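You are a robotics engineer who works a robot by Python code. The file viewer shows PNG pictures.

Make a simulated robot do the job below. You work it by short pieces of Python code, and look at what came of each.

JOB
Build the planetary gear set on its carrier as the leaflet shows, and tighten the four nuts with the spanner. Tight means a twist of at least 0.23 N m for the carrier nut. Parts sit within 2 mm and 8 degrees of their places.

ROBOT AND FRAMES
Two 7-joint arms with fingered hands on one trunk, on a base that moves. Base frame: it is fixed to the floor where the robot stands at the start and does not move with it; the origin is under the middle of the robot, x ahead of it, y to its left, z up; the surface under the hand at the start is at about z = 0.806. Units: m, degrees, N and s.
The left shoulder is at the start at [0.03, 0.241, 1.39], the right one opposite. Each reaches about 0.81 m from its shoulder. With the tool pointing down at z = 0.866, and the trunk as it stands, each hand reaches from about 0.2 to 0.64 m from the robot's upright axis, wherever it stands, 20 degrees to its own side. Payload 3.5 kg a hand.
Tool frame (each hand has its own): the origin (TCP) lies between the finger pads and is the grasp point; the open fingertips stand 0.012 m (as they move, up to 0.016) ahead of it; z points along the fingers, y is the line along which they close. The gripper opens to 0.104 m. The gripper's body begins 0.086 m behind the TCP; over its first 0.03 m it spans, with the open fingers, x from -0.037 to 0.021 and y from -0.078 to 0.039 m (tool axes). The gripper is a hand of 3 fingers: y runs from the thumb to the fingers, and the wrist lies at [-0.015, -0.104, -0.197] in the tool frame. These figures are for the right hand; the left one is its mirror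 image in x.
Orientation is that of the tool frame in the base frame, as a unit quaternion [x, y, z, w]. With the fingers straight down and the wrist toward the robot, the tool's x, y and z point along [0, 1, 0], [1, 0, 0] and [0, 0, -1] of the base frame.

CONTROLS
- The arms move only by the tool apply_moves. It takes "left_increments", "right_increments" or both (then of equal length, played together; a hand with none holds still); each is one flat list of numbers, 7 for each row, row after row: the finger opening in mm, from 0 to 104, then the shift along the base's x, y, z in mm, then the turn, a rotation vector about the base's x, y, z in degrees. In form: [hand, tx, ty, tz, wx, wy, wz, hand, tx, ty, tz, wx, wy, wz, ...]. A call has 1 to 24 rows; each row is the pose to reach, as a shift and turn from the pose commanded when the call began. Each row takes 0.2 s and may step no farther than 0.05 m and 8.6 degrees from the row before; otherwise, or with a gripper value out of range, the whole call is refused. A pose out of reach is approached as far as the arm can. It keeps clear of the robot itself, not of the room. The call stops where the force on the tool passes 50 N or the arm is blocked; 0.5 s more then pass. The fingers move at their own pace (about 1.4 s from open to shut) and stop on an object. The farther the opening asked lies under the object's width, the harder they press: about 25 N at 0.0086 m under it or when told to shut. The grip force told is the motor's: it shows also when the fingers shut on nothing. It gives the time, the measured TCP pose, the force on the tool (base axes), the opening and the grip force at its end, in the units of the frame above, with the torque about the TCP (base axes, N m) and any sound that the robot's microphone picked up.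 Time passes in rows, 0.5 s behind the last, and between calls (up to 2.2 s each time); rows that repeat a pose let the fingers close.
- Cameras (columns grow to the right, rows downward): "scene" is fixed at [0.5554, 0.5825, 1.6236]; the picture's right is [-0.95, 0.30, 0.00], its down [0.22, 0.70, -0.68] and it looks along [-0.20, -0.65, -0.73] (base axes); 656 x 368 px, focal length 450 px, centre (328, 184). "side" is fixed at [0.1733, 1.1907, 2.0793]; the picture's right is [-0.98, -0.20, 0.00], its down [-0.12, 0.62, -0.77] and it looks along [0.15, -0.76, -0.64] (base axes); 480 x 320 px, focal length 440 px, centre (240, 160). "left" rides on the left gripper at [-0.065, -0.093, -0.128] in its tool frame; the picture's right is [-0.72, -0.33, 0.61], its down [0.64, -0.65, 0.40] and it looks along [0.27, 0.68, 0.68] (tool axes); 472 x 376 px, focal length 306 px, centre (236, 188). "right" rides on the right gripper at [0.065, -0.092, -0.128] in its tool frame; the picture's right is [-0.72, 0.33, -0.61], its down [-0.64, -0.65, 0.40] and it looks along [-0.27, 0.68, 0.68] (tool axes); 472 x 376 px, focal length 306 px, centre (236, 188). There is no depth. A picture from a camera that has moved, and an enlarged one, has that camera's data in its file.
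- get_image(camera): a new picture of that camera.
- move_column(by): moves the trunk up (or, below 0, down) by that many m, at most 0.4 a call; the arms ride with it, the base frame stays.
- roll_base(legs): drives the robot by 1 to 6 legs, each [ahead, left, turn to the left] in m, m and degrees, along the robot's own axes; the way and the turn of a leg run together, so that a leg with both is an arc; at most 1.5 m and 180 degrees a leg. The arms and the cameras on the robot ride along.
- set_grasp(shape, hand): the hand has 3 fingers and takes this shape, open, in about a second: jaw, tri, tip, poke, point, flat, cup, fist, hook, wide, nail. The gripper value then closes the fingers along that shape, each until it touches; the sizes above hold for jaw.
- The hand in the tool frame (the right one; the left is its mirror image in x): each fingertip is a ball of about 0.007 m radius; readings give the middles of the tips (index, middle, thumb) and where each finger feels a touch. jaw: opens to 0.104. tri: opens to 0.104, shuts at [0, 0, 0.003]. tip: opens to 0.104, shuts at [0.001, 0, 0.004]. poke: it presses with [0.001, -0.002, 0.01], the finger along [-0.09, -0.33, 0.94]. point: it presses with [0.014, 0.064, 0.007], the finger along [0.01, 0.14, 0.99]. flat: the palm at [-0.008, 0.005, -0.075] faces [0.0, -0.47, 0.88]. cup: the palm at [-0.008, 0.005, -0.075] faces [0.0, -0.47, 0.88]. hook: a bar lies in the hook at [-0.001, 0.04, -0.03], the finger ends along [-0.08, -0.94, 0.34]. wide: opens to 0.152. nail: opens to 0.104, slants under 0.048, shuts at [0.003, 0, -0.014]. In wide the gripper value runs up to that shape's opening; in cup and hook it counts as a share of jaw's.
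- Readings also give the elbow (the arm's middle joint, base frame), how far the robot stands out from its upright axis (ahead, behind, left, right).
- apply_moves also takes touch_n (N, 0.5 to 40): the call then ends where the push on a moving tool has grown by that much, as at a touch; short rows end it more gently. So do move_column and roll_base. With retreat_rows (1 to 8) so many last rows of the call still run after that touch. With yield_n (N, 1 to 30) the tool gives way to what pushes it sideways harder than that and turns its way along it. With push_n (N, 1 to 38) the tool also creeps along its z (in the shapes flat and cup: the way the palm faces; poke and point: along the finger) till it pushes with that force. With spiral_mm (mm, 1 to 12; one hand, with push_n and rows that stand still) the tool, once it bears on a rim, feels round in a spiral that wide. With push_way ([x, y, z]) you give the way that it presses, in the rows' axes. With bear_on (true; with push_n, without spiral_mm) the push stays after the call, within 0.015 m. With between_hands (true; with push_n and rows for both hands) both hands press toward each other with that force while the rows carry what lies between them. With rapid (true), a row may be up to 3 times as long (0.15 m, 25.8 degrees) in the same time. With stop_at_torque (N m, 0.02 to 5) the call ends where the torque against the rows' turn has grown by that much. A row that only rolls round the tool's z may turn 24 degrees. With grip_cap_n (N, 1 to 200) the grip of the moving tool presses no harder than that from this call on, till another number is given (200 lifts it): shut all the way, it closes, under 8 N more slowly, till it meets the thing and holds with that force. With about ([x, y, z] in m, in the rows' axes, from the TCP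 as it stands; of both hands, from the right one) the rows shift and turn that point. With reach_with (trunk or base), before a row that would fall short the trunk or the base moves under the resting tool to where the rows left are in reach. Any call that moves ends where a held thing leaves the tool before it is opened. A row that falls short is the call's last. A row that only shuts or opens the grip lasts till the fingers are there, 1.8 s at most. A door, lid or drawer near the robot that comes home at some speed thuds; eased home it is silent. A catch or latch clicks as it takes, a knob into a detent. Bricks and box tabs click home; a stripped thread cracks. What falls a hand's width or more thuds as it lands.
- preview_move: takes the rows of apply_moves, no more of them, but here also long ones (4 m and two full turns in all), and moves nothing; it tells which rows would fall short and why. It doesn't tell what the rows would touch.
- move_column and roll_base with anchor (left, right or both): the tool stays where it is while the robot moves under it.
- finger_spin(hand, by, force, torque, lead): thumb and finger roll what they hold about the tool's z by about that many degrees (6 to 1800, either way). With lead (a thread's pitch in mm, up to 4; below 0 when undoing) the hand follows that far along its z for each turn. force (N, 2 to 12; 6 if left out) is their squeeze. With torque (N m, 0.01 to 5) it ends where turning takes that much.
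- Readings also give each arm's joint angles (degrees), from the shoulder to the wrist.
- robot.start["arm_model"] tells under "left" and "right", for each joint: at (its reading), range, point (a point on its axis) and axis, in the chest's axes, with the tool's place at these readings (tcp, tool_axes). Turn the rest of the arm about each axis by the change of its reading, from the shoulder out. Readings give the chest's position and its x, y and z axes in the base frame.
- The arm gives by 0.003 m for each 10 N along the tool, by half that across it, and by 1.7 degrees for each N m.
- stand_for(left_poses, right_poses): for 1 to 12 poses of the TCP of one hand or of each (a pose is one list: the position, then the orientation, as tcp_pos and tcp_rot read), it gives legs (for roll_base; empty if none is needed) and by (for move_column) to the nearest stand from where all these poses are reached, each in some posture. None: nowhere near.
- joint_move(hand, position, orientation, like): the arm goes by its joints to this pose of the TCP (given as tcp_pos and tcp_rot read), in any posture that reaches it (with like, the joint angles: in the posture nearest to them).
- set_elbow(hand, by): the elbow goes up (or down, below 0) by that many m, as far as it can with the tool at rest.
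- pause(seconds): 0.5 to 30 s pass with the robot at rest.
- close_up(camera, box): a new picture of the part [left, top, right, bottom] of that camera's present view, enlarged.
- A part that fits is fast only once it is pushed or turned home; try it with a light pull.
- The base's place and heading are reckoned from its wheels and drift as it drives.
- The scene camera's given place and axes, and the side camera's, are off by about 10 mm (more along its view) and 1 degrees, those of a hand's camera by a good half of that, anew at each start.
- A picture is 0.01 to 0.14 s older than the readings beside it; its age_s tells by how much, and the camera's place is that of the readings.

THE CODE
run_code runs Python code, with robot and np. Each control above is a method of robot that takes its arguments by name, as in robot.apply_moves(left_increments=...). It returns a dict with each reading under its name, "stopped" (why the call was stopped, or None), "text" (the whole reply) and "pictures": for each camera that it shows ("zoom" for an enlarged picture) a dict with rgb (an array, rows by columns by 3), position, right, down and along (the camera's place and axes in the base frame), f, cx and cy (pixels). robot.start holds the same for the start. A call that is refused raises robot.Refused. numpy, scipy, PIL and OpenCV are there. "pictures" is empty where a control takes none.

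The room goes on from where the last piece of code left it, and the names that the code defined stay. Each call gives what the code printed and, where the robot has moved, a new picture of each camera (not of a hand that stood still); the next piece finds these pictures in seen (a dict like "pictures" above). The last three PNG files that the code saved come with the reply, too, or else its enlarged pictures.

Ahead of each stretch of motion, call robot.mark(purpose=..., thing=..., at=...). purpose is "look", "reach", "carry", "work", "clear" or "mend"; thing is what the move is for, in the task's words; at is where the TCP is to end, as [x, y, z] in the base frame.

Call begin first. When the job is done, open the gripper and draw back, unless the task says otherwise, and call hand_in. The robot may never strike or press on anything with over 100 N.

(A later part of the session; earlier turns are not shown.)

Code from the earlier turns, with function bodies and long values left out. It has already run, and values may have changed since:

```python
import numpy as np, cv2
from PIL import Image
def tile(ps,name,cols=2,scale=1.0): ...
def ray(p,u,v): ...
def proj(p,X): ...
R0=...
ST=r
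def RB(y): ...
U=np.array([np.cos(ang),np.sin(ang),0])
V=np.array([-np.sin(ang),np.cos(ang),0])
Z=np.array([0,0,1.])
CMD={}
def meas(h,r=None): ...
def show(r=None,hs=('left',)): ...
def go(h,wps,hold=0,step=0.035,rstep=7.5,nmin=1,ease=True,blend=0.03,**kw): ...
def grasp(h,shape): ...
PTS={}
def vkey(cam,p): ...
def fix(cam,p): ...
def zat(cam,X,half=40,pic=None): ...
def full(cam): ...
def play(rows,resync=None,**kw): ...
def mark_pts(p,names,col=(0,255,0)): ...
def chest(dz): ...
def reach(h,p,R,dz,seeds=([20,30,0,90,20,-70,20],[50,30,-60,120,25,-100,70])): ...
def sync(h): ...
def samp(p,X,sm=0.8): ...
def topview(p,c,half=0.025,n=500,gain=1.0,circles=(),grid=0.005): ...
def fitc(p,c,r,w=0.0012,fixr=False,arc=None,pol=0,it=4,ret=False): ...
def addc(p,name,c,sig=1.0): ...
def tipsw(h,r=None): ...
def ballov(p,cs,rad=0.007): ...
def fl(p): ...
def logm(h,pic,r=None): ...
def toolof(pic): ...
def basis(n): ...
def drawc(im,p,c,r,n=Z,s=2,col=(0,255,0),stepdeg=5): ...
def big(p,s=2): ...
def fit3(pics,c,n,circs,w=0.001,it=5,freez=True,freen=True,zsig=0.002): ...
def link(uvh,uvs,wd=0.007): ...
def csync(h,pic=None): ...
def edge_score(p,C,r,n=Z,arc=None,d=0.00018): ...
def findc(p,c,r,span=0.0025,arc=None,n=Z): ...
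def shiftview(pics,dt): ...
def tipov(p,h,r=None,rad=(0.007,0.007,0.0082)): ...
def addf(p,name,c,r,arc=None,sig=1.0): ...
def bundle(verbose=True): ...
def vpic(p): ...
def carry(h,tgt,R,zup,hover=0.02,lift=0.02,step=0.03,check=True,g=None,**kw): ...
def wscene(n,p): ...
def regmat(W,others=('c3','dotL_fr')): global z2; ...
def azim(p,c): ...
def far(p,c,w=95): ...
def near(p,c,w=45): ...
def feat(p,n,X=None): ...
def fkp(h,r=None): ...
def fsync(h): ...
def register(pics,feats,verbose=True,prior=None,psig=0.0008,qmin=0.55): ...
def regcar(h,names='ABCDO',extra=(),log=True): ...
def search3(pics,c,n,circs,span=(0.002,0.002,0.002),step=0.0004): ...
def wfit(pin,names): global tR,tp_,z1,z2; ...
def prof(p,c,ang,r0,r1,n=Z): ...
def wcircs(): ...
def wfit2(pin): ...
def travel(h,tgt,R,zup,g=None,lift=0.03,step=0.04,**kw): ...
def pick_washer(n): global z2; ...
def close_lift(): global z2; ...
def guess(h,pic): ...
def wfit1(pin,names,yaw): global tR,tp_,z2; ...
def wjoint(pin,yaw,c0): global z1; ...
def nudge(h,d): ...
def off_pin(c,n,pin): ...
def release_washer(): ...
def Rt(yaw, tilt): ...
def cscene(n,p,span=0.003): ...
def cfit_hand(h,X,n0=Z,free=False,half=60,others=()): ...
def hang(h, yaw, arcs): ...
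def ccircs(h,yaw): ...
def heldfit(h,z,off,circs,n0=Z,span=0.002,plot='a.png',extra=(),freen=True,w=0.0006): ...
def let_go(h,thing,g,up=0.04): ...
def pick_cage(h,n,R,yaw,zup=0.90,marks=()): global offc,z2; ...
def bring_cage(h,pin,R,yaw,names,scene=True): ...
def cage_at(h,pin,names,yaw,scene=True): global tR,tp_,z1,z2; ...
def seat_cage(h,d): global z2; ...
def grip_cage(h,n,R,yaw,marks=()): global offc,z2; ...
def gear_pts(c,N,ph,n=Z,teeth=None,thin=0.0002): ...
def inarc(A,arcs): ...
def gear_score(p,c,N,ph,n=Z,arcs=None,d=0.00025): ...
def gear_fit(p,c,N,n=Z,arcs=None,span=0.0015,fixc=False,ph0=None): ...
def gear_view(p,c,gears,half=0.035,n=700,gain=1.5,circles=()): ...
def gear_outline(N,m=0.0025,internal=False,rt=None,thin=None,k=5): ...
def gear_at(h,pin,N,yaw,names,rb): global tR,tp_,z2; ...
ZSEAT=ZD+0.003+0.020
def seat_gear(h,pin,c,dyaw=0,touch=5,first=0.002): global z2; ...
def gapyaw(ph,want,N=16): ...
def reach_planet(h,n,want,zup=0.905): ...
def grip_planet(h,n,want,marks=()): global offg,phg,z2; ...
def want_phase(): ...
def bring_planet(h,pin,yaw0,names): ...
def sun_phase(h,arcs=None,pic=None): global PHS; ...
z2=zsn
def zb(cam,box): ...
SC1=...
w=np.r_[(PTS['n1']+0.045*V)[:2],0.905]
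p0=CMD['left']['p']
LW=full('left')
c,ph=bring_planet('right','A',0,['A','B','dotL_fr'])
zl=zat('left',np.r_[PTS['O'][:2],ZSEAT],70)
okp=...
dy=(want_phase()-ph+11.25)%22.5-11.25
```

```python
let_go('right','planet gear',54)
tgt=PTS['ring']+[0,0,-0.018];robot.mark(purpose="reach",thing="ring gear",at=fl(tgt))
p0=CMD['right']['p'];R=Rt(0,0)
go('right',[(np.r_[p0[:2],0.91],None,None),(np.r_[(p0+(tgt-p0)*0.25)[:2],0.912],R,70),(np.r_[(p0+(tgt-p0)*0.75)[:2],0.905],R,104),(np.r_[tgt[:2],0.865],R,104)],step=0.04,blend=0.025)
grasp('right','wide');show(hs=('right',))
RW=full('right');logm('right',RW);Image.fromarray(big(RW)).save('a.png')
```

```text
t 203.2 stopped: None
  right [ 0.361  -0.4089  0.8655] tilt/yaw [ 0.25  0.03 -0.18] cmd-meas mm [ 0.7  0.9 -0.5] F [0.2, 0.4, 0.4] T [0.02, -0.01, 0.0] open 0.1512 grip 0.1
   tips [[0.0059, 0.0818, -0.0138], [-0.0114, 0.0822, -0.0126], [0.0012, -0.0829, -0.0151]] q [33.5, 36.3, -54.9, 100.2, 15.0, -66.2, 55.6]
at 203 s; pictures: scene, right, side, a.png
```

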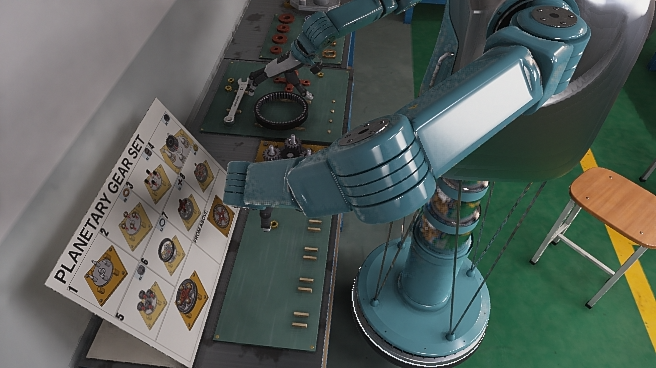

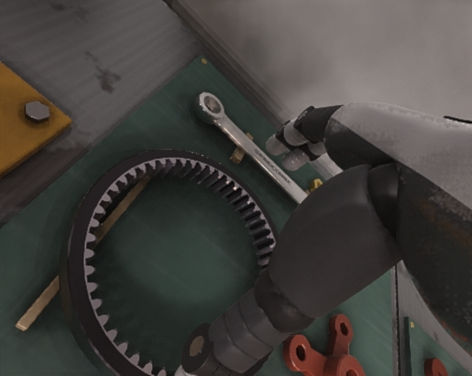

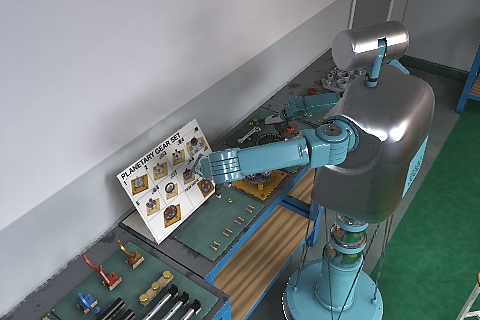

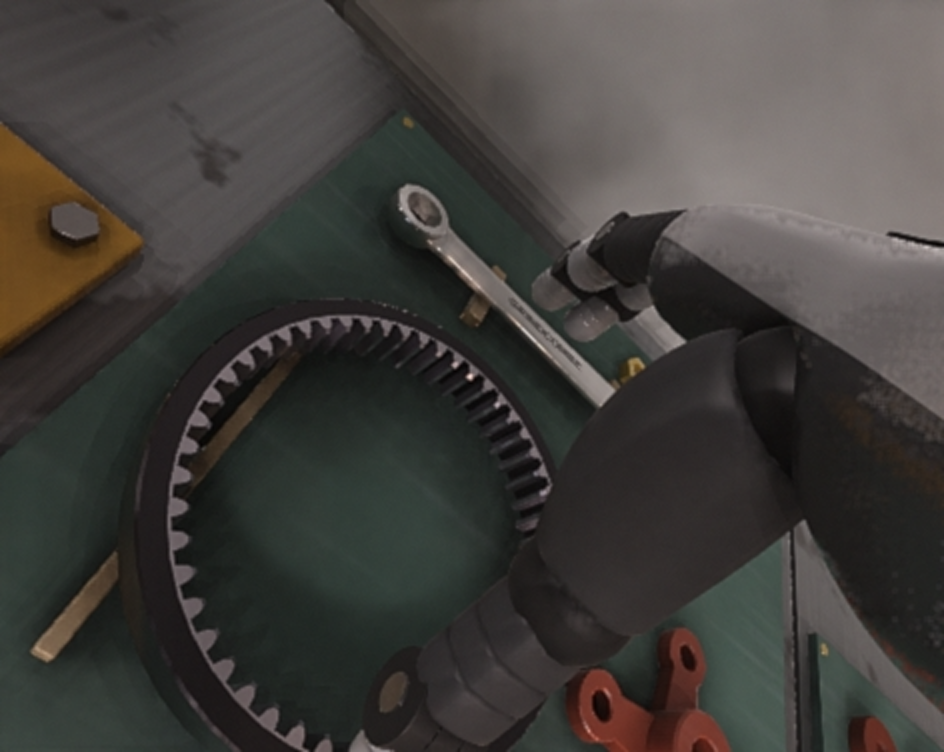

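```python
zs=zat('scene',PTS['ring']+[0,0,0.04],55);zl=zat('left',PTS['ring']+[0,0,0.03],75)
tile([big(zs,1.4),big(zl,1.4)],'a.png',cols=1)
def ring_pts(c,ph,n=Z,thin=0.0007):
    N=52;m=0.0025;rp=m*N/2;rb=rp*np.cos(np.radians(20));inv=lambda a:np.tan(a)-a
    rr=np.linspace(rp-0.3*m,rp+0.85*m,5);al=np.arccos(rb/rr);half=np.pi/(2*N)-thin/2/rp-inv(np.radians(20))+inv(al)
    a,b=basis(n);t0=np.radians(ph)+2*np.pi*np.arange(N)/N;P=[];D=[];A=[]
    for sg in(-1,1):
        t=(t0[:,None]+sg*half[None,:]).ravel();r=np.tile(rr,N);P.append(c+r[:,None]*(np.cos(t)[:,None]*a+np.sin(t)[:,None]*b));D.append(sg*(-np.sin(t)[:,None]*a+np.cos(t)[:,None]*b));A.append(np.degrees(t)%360)
    return np.concatenate(P),np.concatenate(D),np.concatenate(A)
def ring_score(p,c,ph,n=Z,arcs=None,thin=0.0007,d=0.00025):
    P,D,A=ring_pts(np.array(c),ph,n,thin);m=inarc(A,arcs);P=P[m];D=D[m]
    return np.nanmean(np.clip((samp(p,P-D*d)-samp(p,P+D*d)).mean(1),-25,25))
def ring_phase(p,c,n=Z,arcs=None,thin=0.0007):
    g=np.arange(0,360/52,0.05);s=[ring_score(p,c,x,n,arcs,thin) for x in g];i=int(np.argmax(s));return round(g[i],2),round(s[i],1)
def ring_view(p,c,ph,n=Z,half=0.085,N=1000,gain=2.5,gears=()):
    im=topview(p,np.array(c),half,N,gain,circles=[(c,0.06879),(c,0.075)],grid=0.01);k=(N-1)/(2*half)
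    for X in ring_pts(np.array(c),ph,n)[0]:
        d=X-c;cv2.circle(im,(int(round((half-d@V)*k)),int(round((half-d@U)*k))),0,(0,255,0),-1)
    return im
zr=zb('right',[50,135,352,376]);logm('right',zr);md=zat('right',PTS['dotR_fl'],40);mb=zat('right',PTS['b_fr'],40)
register([zr,md,mb],[feat(md,'dotR_fl')],prior=guess('right',zr),psig=0.0006);tp_,tR=toolof(zr);print('tcp',tp_)
cr,r_,q=fitc(zr,PTS['ring'],0.06879,w=0.002,arc=[(-10,175)],pol=-1,it=6);print(cr,r_,q)
cr,r_,q=fitc(zr,PTS['ring'],0.06879,w=0.002,arc=[(-10,175)],pol=-1,it=6,fixr=True);print(cr,r_,q)
for th in(0,0.0004,0.0007,0.001,0.0014): print(th,ring_phase(zr,cr,arcs=[(-10,175)],thin=th))
print('scene',ring_phase(SC1['ring'],np.array([0.3618,-0.4081,0.834])),'R0',ring_phase(R0[2],np.array([0.3615,-0.4079,0.834])))
PHR=ring_phase(zr,cr,arcs=[(-10,175)])[0]
Image.fromarray(ring_view(zr,cr,PHR)).save('b.png')
```

```text
view shift mm [-0.09  0.06 -0.17] resid [ 0.1 -0.1] [(0.77, 24.5)]
tcp [ 0.3607 -0.4084  0.865 ]
[ 0.3616 -0.4079  0.834 ] 0.06874497985232718 0.71
[ 0.3616 -0.408   0.834 ] 0.06879 0.71
0 (np.float64(1.0), np.float64(17.0))
0.0004 (np.float64(0.85), np.float64(21.3))
0.0007 (np.float64(0.85), np.float64(23.1))
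0.001 (np.float64(0.9), np.float64(23.7))
0.0014 (np.float64(0.9), np.float64(23.3))
scene (np.float64(0.75), np.float64(16.8)) R0 (np.float64(0.8), np.float64(20.3))
at 203 s; pictures: a.png, b.png
```

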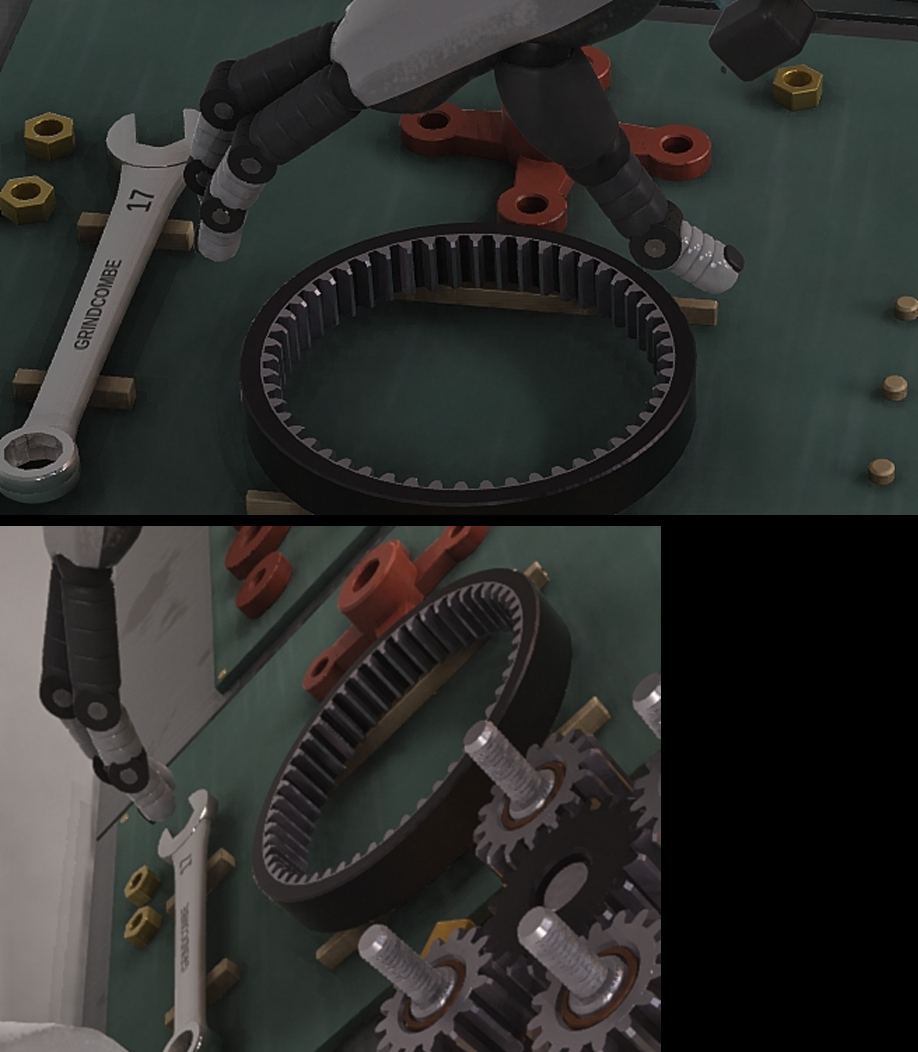

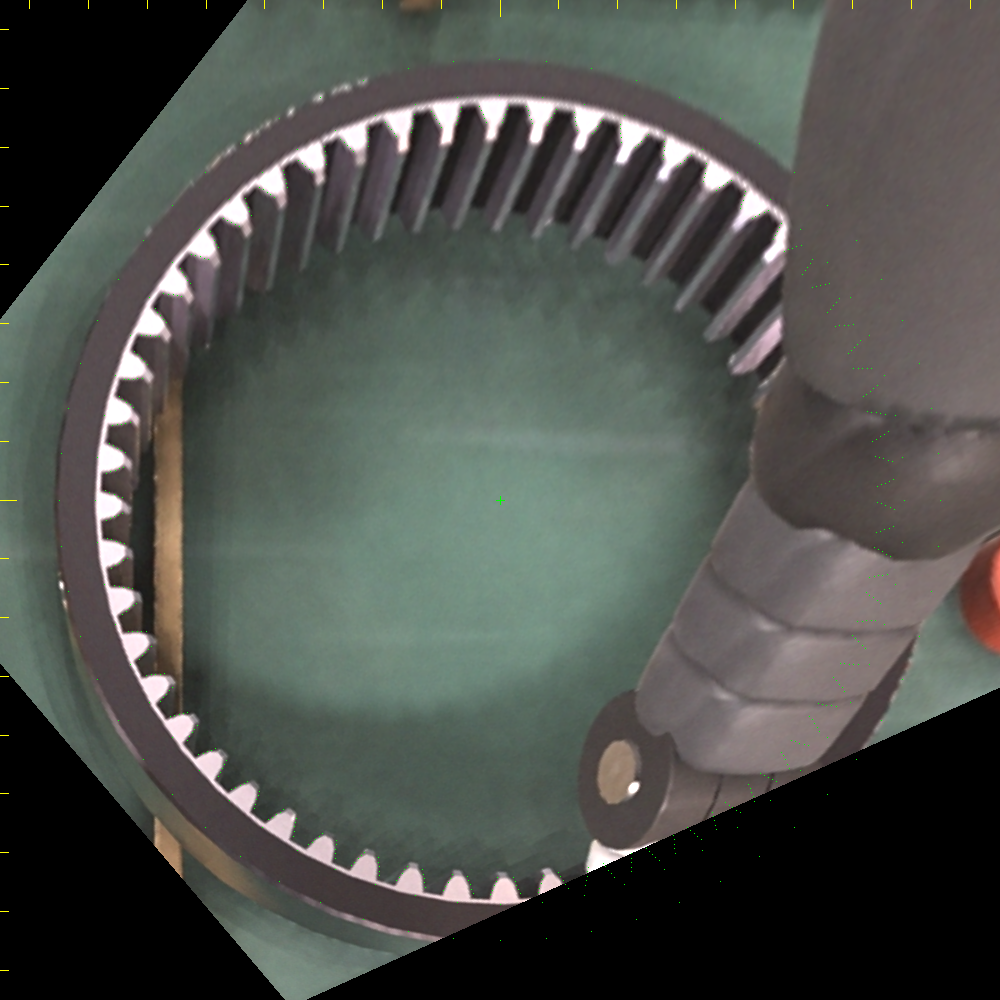

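```python
PTS['ring']=cr.copy()
yaw=PHR+3.46+0.4+3*360/52;print(yaw)
R=Rt(yaw,0);oc=np.array([-0.0025,0,0]);tgt=np.r_[cr[:2],0.829]-R.apply(oc)
robot.mark(purpose="reach",thing="ring gear",at=fl(tgt))
CMD['right'].update(p=tp_.copy(),R=tR)
go('right',[(tgt+[0,0,0.021],R,86)],nmin=6,step=0.01);show(hs=('right',))
zs=zat('scene',PTS['ring']+[0,0,0.04],55);zl=zat('left',PTS['ring']+[0,0,0.03],75)
tile([big(zs,1.6),big(zl,1.6)],'a.png',cols=1)
```

```text
25.47923076923077
t 204.9 stopped: None
  right [ 0.3623 -0.4055  0.8506] tilt/yaw [-0.19  0.17 25.36] cmd-meas mm [-0.8  0.  -0.6] F [0.4, 0.5, -0.1] T [0.0, 0.01, -0.01] open 0.0877 grip 6.1
   tips [[0.0063, 0.05, 0.004], [-0.0102, 0.0502, 0.0044], [0.0007, -0.0564, 0.0015]] q [38.6, 41.5, -61.4, 94.2, 33.9, -47.1, 27.7]
   | right joints allow a turn about the tool's z of: [160.0, -100.0]
at 205 s; pictures: scene, right, side, a.png
```

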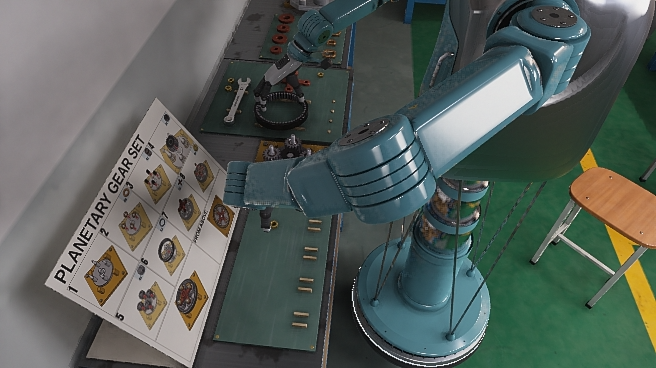

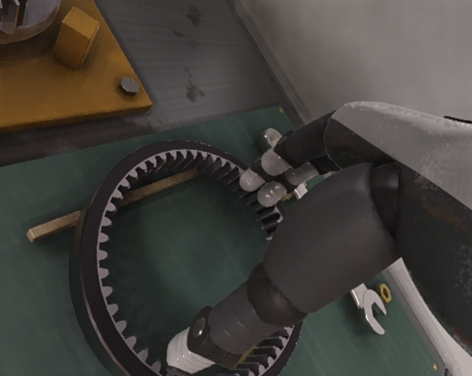

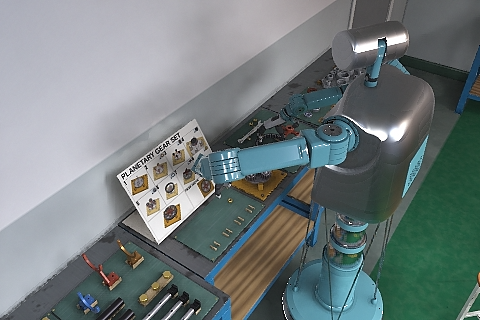

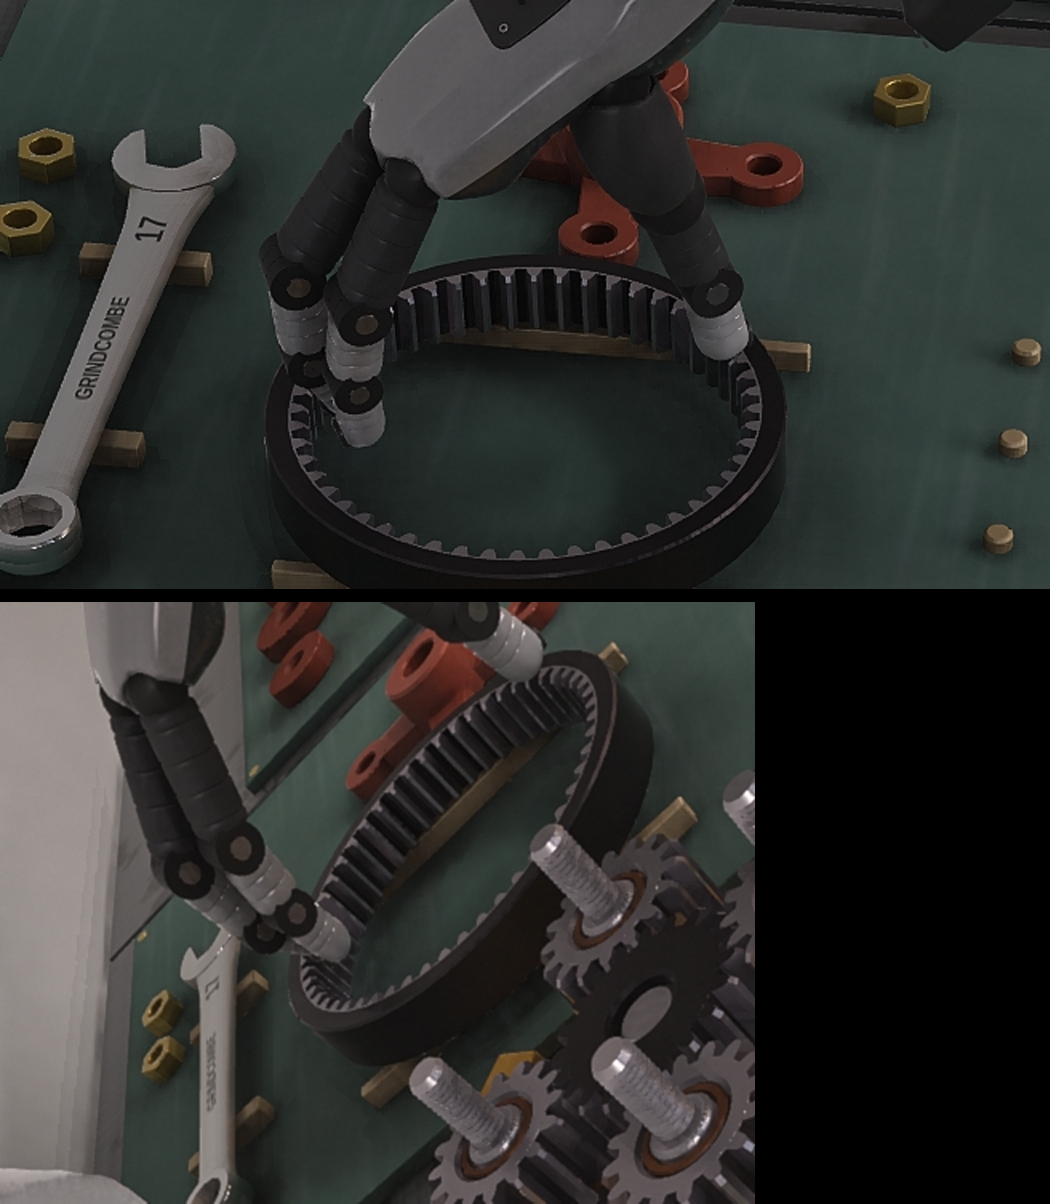

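```python
def tri2(obs):
    A=np.zeros((3,3));b=np.zeros(3)
    for p,u,v in obs:
        o,d=ray(fix(p['cam'],p),u,v);d=d/np.linalg.norm(d);M=np.eye(3)-np.outer(d,d);A+=M;b+=M@o
    X=np.linalg.solve(A,b);return X,[np.round(proj(fix(p['cam'],p),X)[0]-[u,v],1) for p,u,v in obs]
pp,Rr=meas('right')
for nm,a,b in(('iPIP',(365,326),(241,246)),('iDIP',(359,398),(296,312)),('itip',(362,428),(333,340)),('tIP',(717,293),(478,10)),('ttip',(724,340),(522,58))):
    X,e=tri2([(zs,a[0]/1.6,a[1]/1.6),(zl,b[0]/1.6,b[1]/1.6)]);print(nm,(Rr.inv().apply(X-pp)*1e3).round(1),e)
zf=zb('right',[215,120,335,216]);zt=zb('right',[140,280,260,376]);tile([zf,zt],'a.png',scale=1.4)
```

```text
iPIP [ 16.6  48.1 -37.4] [array([0.1, 0. ]), array([ 0., -0.])]
iDIP [ 16.1  51.8 -13.1] [array([-0.3,  0.2]), array([ 0.2, -0.4])]
itip [ 7.2 50.   4.6] [array([-0.1,  0.1]), array([ 0.1, -0.2])]
tIP [  6.2 -56.1 -18.1] [array([-0.8, -0. ]), array([ 0.6, -0.7])]
ttip [  0.3 -59.1   3.6] [array([-1.9,  0. ]), array([ 1.3, -1.5])]
at 205 s; pictures: a.png
```

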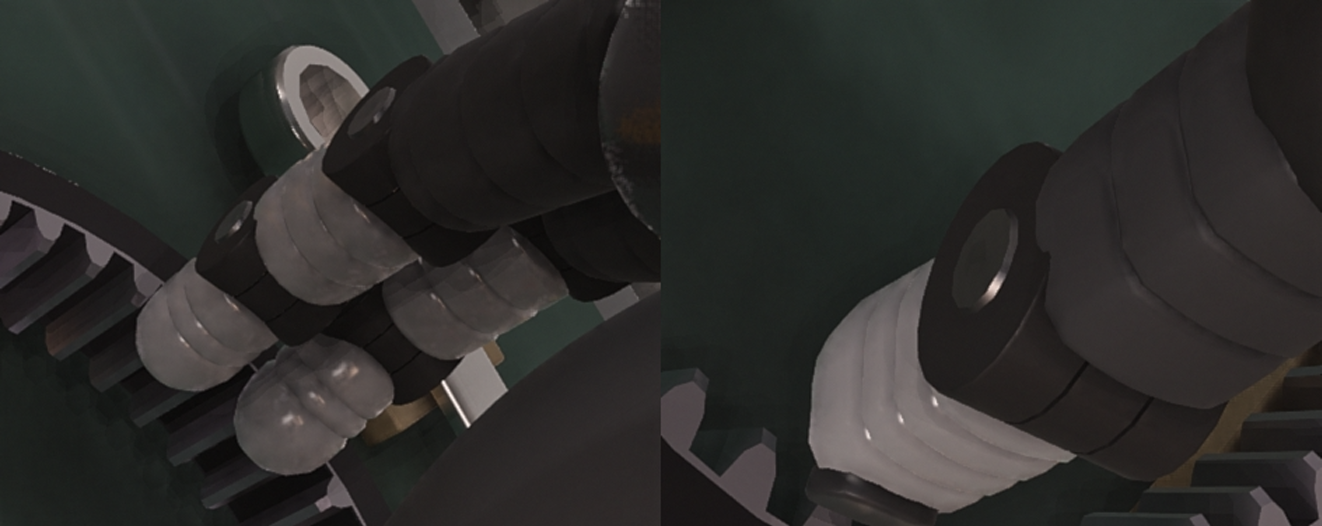

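```python
t=robot.preview_move(right_increments=[86,0,0,0,0,0,0])['text'];print(t)
import re,ast
tp=np.array(ast.literal_eval(re.search(r'\[\[.*\]\]',t).group(0)));print(Rr.inv().apply(tp-pp).round(4))
zr=zb('right',[50,135,352,376]);logm('right',zr);md=zat('right',PTS['dotR_fl'],40)
cr2,r_,q=fitc(zr,PTS['ring'],0.06879,w=0.002,arc=[(30,190)],pol=-1,it=6,fixr=True);tp_,tR=toolof(zr);print('ring in tool',tR.inv().apply(cr2-tp_),q,cr2-cr)
R=Rt(yaw,1.5);oc=np.array([-0.002,-0.0032,0.003]);tgt=np.r_[cr2[:2],0.826]-R.apply(oc);print(tgt-tp_)
CMD['right'].update(p=tp_.copy(),R=tR)
go('right',[(tgt+[0,0,0.014],R,82),(tgt,R,82)],step=0.005,blend=0.003,touch_n=4,grip_cap_n=200);show(hs=('right',))
```

```text
every row is in reach
right fingertips at the last pose, as now bent (base frame): [[0.412, -0.397, 0.846], [0.413, -0.414, 0.846], [0.306, -0.406, 0.848]]
[[ 0.0073  0.0499  0.0045]
 [-0.0098  0.0505  0.0046]
 [ 0.0009 -0.0563  0.0027]]
ring in tool [-0.0019 -0.0002  0.016 ] 0.76 [0.0004 0.0013 0.    ]
[ 0.0029  0.0001 -0.0209]
t 206.5 stopped: None
  right [ 0.3647 -0.4033  0.8297] tilt/yaw [-0.6  -1.69 25.85] cmd-meas mm [ 0.4 -1.3 -0.6] F [-0.8, -0.5, 1.2] T [-0.04, -0.06, 0.03] open 0.0823 grip 0.1
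   tips [[0.0062, 0.048, 0.0041], [-0.0111, 0.0473, 0.0038], [0.0, -0.0489, 0.004]] q [36.7, 40.0, -61.5, 90.4, 32.1, -41.8, 26.9]
   | right_touch: [-, [-0.0122, 0.0593, -0.002], -]
   | right joints allow a turn about the tool's z of: [150.0, -20.0]
at 207 s; pictures: scene, right, side, 590_zoom.png, 591_zoom.png
```

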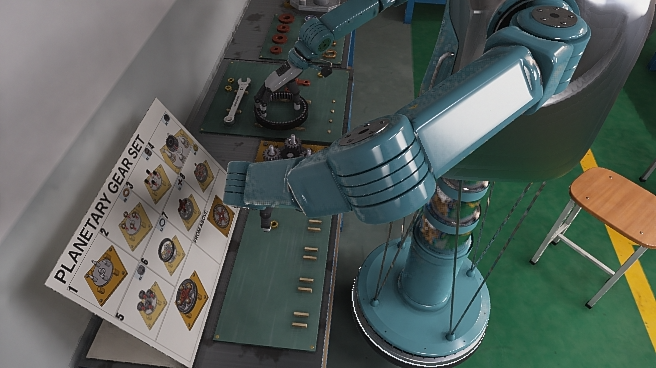

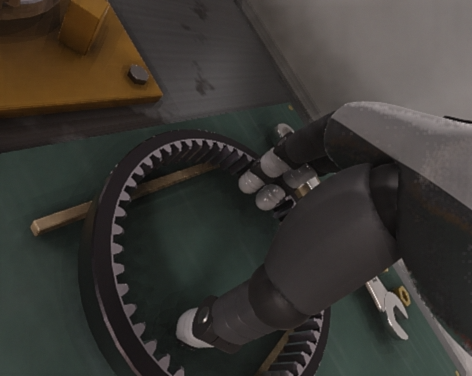

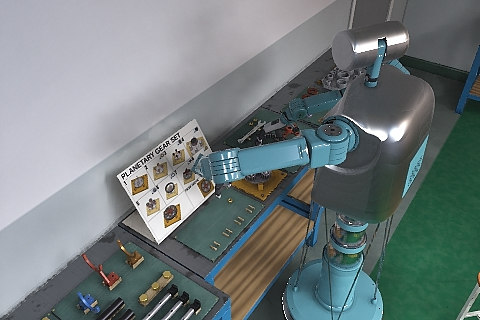

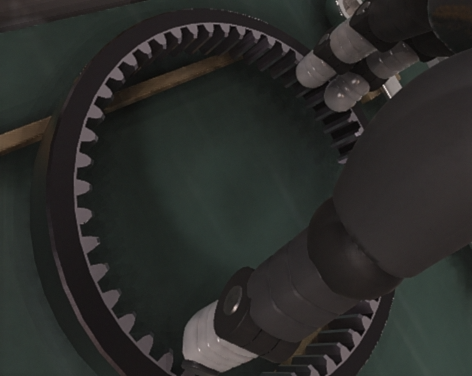

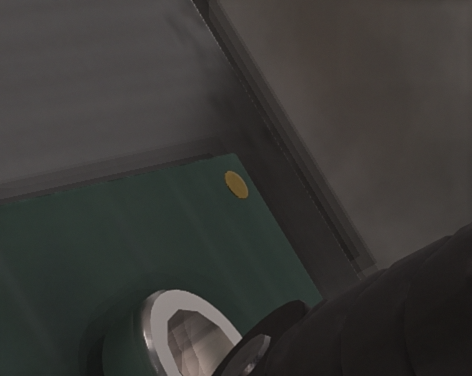

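```python
zs=zat('scene',PTS['ring']+[0,0,0.03],55);zl=zat('left',PTS['ring']+[0,0,0.03],75)
tile([big(zs,1.6),big(zl,1.6)],'a.png',cols=1)
print(ST['text'])
```

```text
clock: 206.5
left_tcp_pos: [0.4917, 0.0064, 0.907]
left_tcp_rot: [0.993, -0.119, 0.002, 0.003]
left_wrist_force: [-0.3, 1.1, -0.6]
left_ft_torque: [0.03, -0.01, 0.02]
left_opening: 0.0536
left_finger_force: 0.0
left_shape: tri
left_fingertips: [[-0.0084, 0.0343, 0.0038], [0.0088, 0.0341, 0.004], [0.0004, -0.0351, 0.0032]]
left_joint angles: [92.3, 51.7, -127.8, 89.7, -40.9, 31.1, 99.3]
left_elbow: [0.403, 0.2857, 1.2788]
right_tcp_pos: [0.3647, -0.4033, 0.8297]
right_tcp_rot: [0.695, 0.719, 0.012, 0.01]
right_wrist_force: [-0.8, -0.5, 1.2]
right_ft_torque: [-0.04, -0.06, 0.03]
right_opening: 0.0823
right_finger_force: 0.1
right_shape: wide
right_fingertips: [[0.0062, 0.048, 0.0041], [-0.0111, 0.0473, 0.0038], [0.0, -0.0489, 0.004]]
right_touch: [-, [-0.0122, 0.0593, -0.002], -]
right_joint angles: [36.7, 40.0, -61.5, 90.4, 32.1, -41.8, 26.9]
right_elbow: [-0.0018, -0.494, 1.0964]
right joints allow a turn about the tool's z of: [150.0, -20.0]
trunk travel left (down, up): [-0.396, 0.358]
robot x, y, heading: [-0.0093, -0.0385, -23.9]
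stands out: [0.563, 0.24, 0.538, 0.491]
chest position: [0.0123, -0.0471, 1.3006]
chest axes: [[0.9118, -0.4056, -0.0636], [0.4064, 0.9137, 0.0], [0.0581, -0.0259, 0.998]]
at 207 s; pictures: a.png
```

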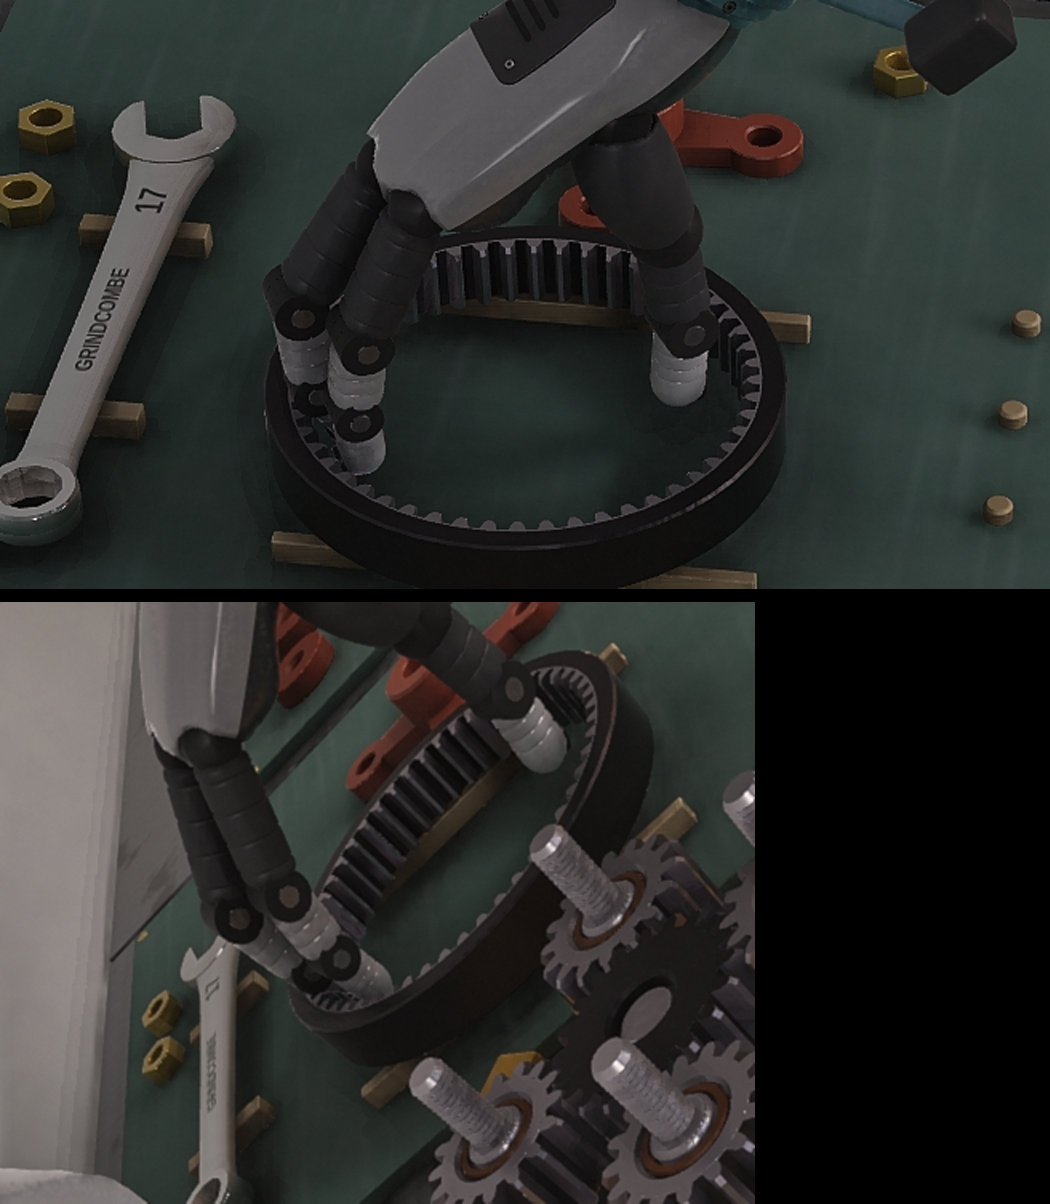

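```python
pp,Rr=meas('right')
for nm,a,b in(('iPIP',(369,354),(290,294)),('iDIP',(361,425),(342,358)),('itip',(363,455),(376,384)),('mPIP',(302,319),(239,316)),('tIP',(694,335),(514,88)),('ttip',(678,385),(543,150))):
    X,e=tri2([(zs,a[0]/1.6,a[1]/1.6),(zl,b[0]/1.6,b[1]/1.6)]);print(nm,(Rr.inv().apply(X-pp)*1e3).round(1),e)
zr=zb('right',[50,110,384,376]);logm('right',zr)
cr2,r_,q=fitc(zr,PTS['ring'],0.06879,w=0.002,arc=[(40,190)],pol=-1,it=6,fixr=True);tp_,tR=toolof(zr);print('ring in tool',tR.inv().apply(cr2-tp_),q,cr2-cr)
zf=zb('right',[215,120,335,216]);zt=zb('right',[140,280,260,376]);tile([zf,zt],'a.png',scale=1.4)
```

```text
iPIP [ 14.1  47.6 -37.2] [array([-0.4,  0.2]), array([ 0.2, -0.4])]
iDIP [ 12.9  50.9 -12.2] [array([-0.5,  0.3]), array([ 0.2, -0.6])]
itip [ 4.7 48.8  5. ] [array([-0.1,  0.1]), array([ 0.1, -0.2])]
mPIP [ -3.5  61.9 -39.7] [array([ 0.2, -0. ]), array([-0.,  0.])]
tIP [  6.2 -50.1 -18.5] [array([-0.6,  0. ]), array([ 0.5, -0.6])]
ttip [ -0.2 -46.8   3.5] [array([-1.7,  0.1]), array([ 1.1, -1.3])]
ring in tool [-0.0033 -0.0033 -0.004 ] 0.76 [0.0003 0.0006 0.    ]
at 207 s; pictures: a.png
```

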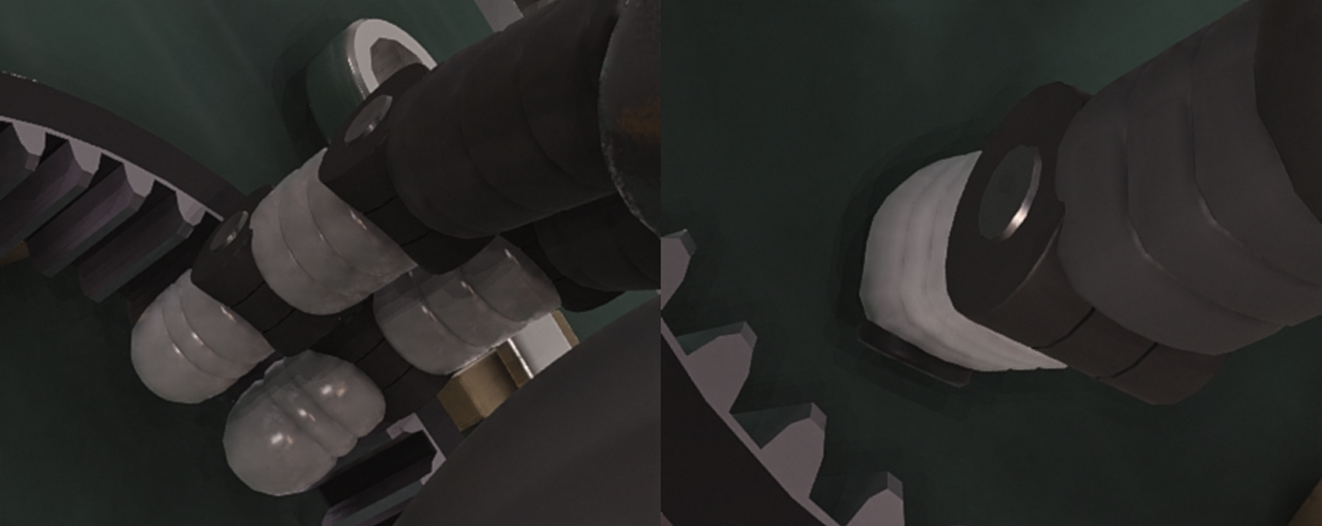

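```python
robot.mark(purpose="reach",thing="ring gear",at=fl(CMD['right']['p']))
yv=CMD['right']['R'].apply([0,1,0]);yv[2]=0
go('right',[(CMD['right']['p']-0.003*yv,None,93),(None,None,108)][:1],nmin=2)  if False else None
p1=CMD['right']['p']-0.003*yv;R=CMD['right']['R']
play({'right':[(CMD['right']['p']-0.002*yv,R,88),(p1,R,94),(p1,R,101),(p1,R,108),(p1,R,108),(p1,R,108)]});show(hs=('right',))
```

```text
t 212.4 stopped: None
  right [ 0.3617 -0.4053  0.8289] tilt/yaw [-0.6  -1.69 25.69] cmd-meas mm [0.4 0.6 0.2] F [-2.8, 0.6, -0.7] T [0.03, -0.09, 0.04] open 0.1027 grip 0.0
   tips [[0.006, 0.0639, 0.0002], [-0.0116, 0.0646, 0.0027], [0.0037, -0.047, 0.005]] q [36.1, 40.5, -61.3, 91.0, 31.7, -41.6, 27.2]
   | left_mean force: [-0.03, -0.13, 0.07]
   | right_mean force: [-1.6, 0.21, 3.23]
   | right_touch: [[0.008, 0.0716, 0.0047], [-0.0148, 0.0704, 0.0019], [0.0013, -0.0553, 0.0077]]
   | right joints allow a turn about the tool's z of: [150.0, -20.0]
at 212 s; pictures: scene, right, side
```

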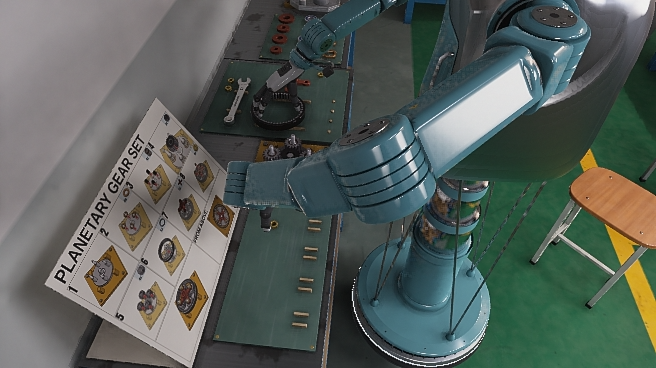

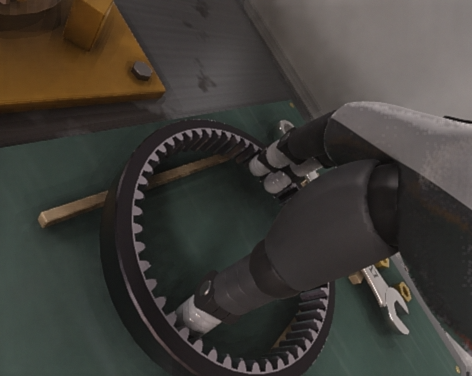

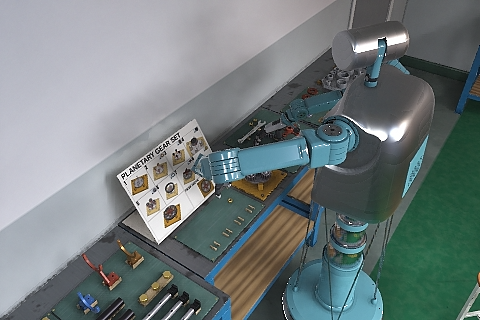

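```python
zs=zat('scene',PTS['ring']+[0,0,0.02],55);zl=zat('left',PTS['ring']+[0,0,0.02],75);zr=zb('right',[50,110,384,376]);logm('right',zr)
tile([big(zs,1.4),big(zl,1.4),big(zr,1.4)],'a.png',cols=2)
X=PTS['ring']+0.008*yv
tile([topview(zs,X,0.1,700,2.5,circles=[(X,0.06879)],grid=0.01),topview(zr,X,0.1,700,2.5,circles=[(X,0.06879)],grid=0.01)],'b.png')
```

```text
at 212 s; pictures: a.png, b.png
```

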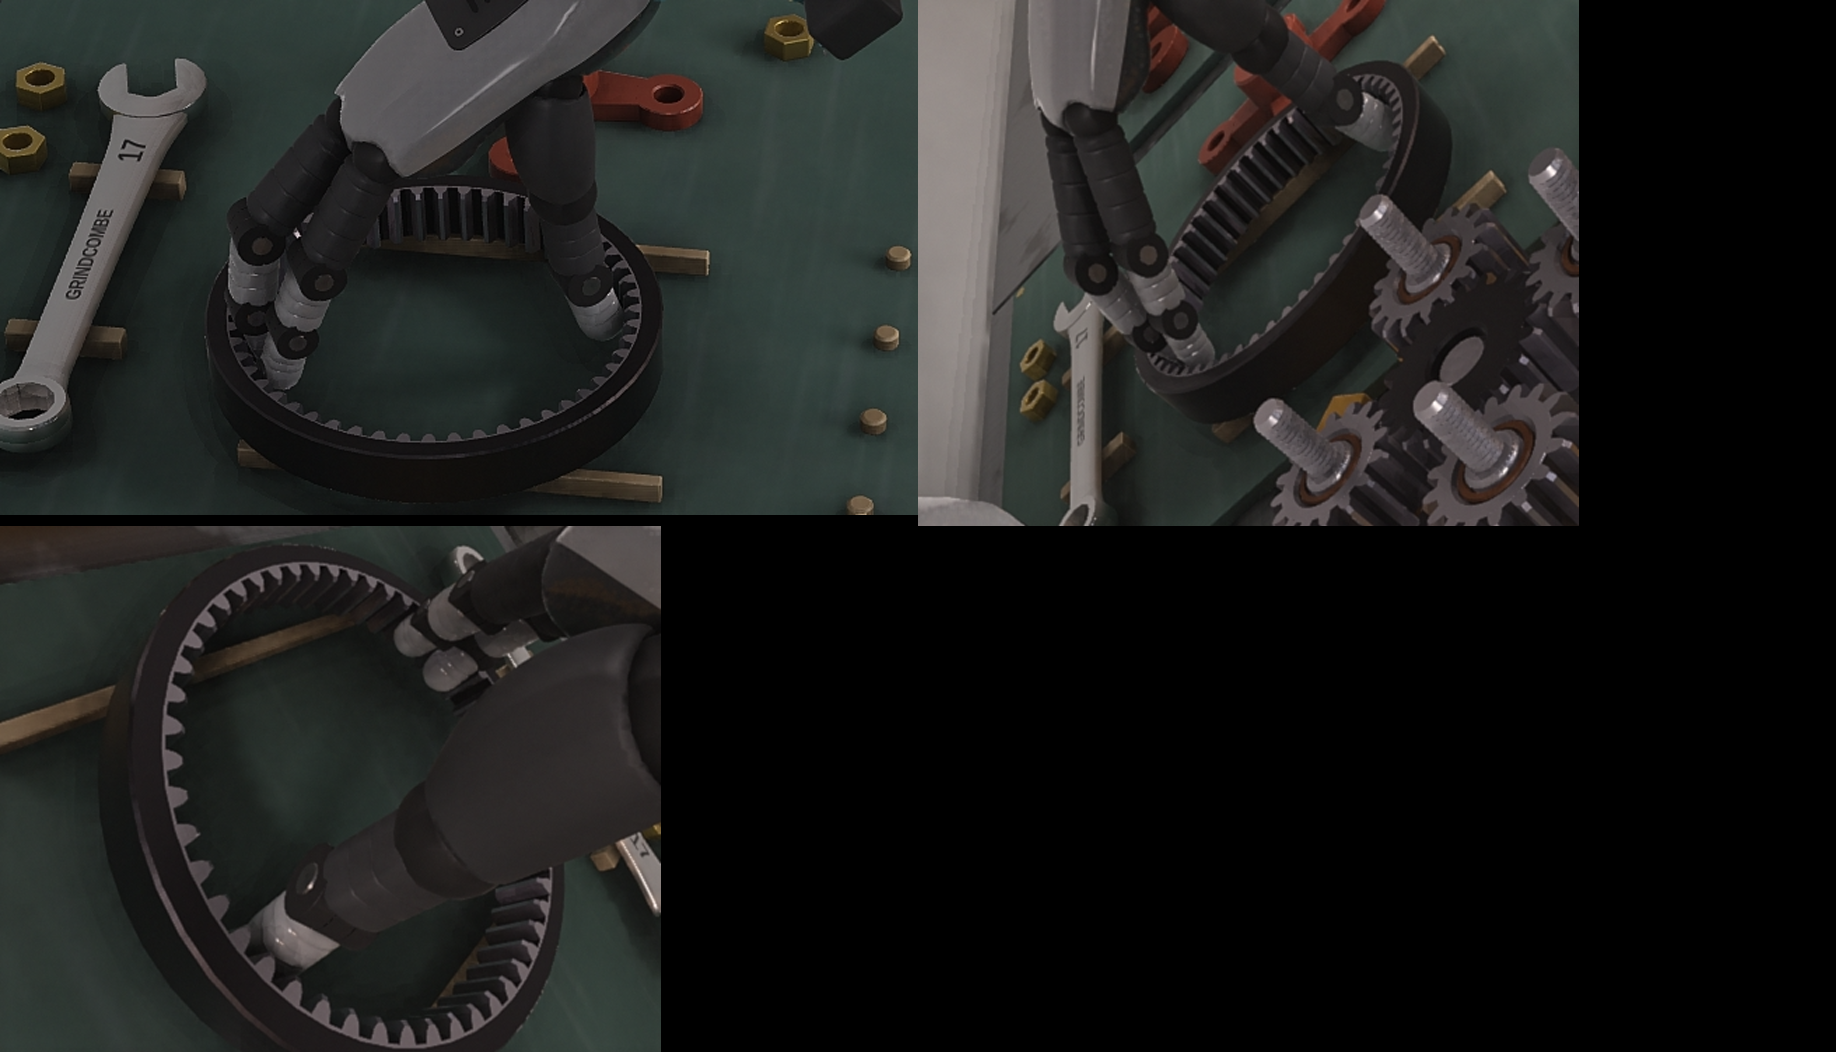

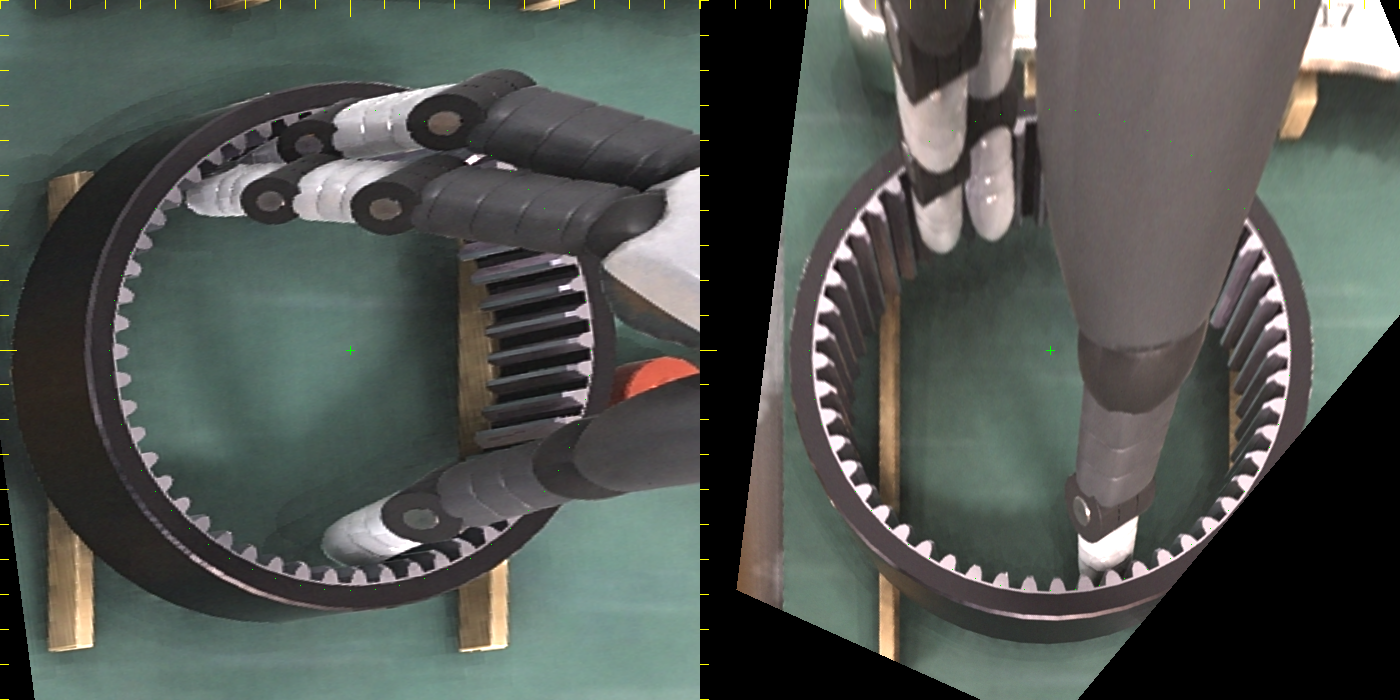

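```python
cr3,r_,q=fitc(zr,X,0.06879,w=0.002,arc=[(45,290)],pol=-1,it=6,fixr=True);print(cr3,q,ring_phase(zr,cr3,arcs=[(60,230)]))
robot.mark(purpose="carry",thing="ring gear",at=fl(np.r_[PTS['O'][:2],0.855]))
go('right',[(CMD['right']['p']+[0,0,0.006],None,None)],step=0.002,hold=3,ease=False);show(hs=('right',))
zs=zat('scene',PTS['ring']+[0,0,0.02],55);zl=zat('left',PTS['ring']+[0,0,0.02],75);zr=zb('right',[50,110,384,376]);logm('right',zr)
tile([big(zs,1.2),big(zl,1.2),big(zr,1.2)],'a.png',cols=2)
```

```text
[ 0.3685 -0.4078  0.834 ] 0.6 (np.float64(1.45), np.float64(21.5))
t 214.1 stopped: None
  right [ 0.3628 -0.4042  0.8379] tilt/yaw [-0.9  -2.53 25.7 ] cmd-meas mm [-0.7 -0.5 -2.8] F [2.2, 0.3, 3.3] T [-0.04, -0.52, -0.09] open 0.1031 grip 0.1
   tips [[0.0059, 0.0613, 0.0017], [-0.0114, 0.065, 0.002], [0.0031, -0.0478, 0.0042]] q [36.9, 41.4, -62.1, 92.5, 31.2, -41.5, 28.9]
   | left_mean force: [0.22, -0.25, 0.17]
   | right_mean force: [0.57, -0.21, 0.7]
   | right_touch: [-, [-0.0097, 0.07, 0.0067], [0.0005, -0.0567, 0.0066]]
   | right joints allow a turn about the tool's z of: [160.0, -100.0]
at 214 s; pictures: scene, right, side, a.png
```

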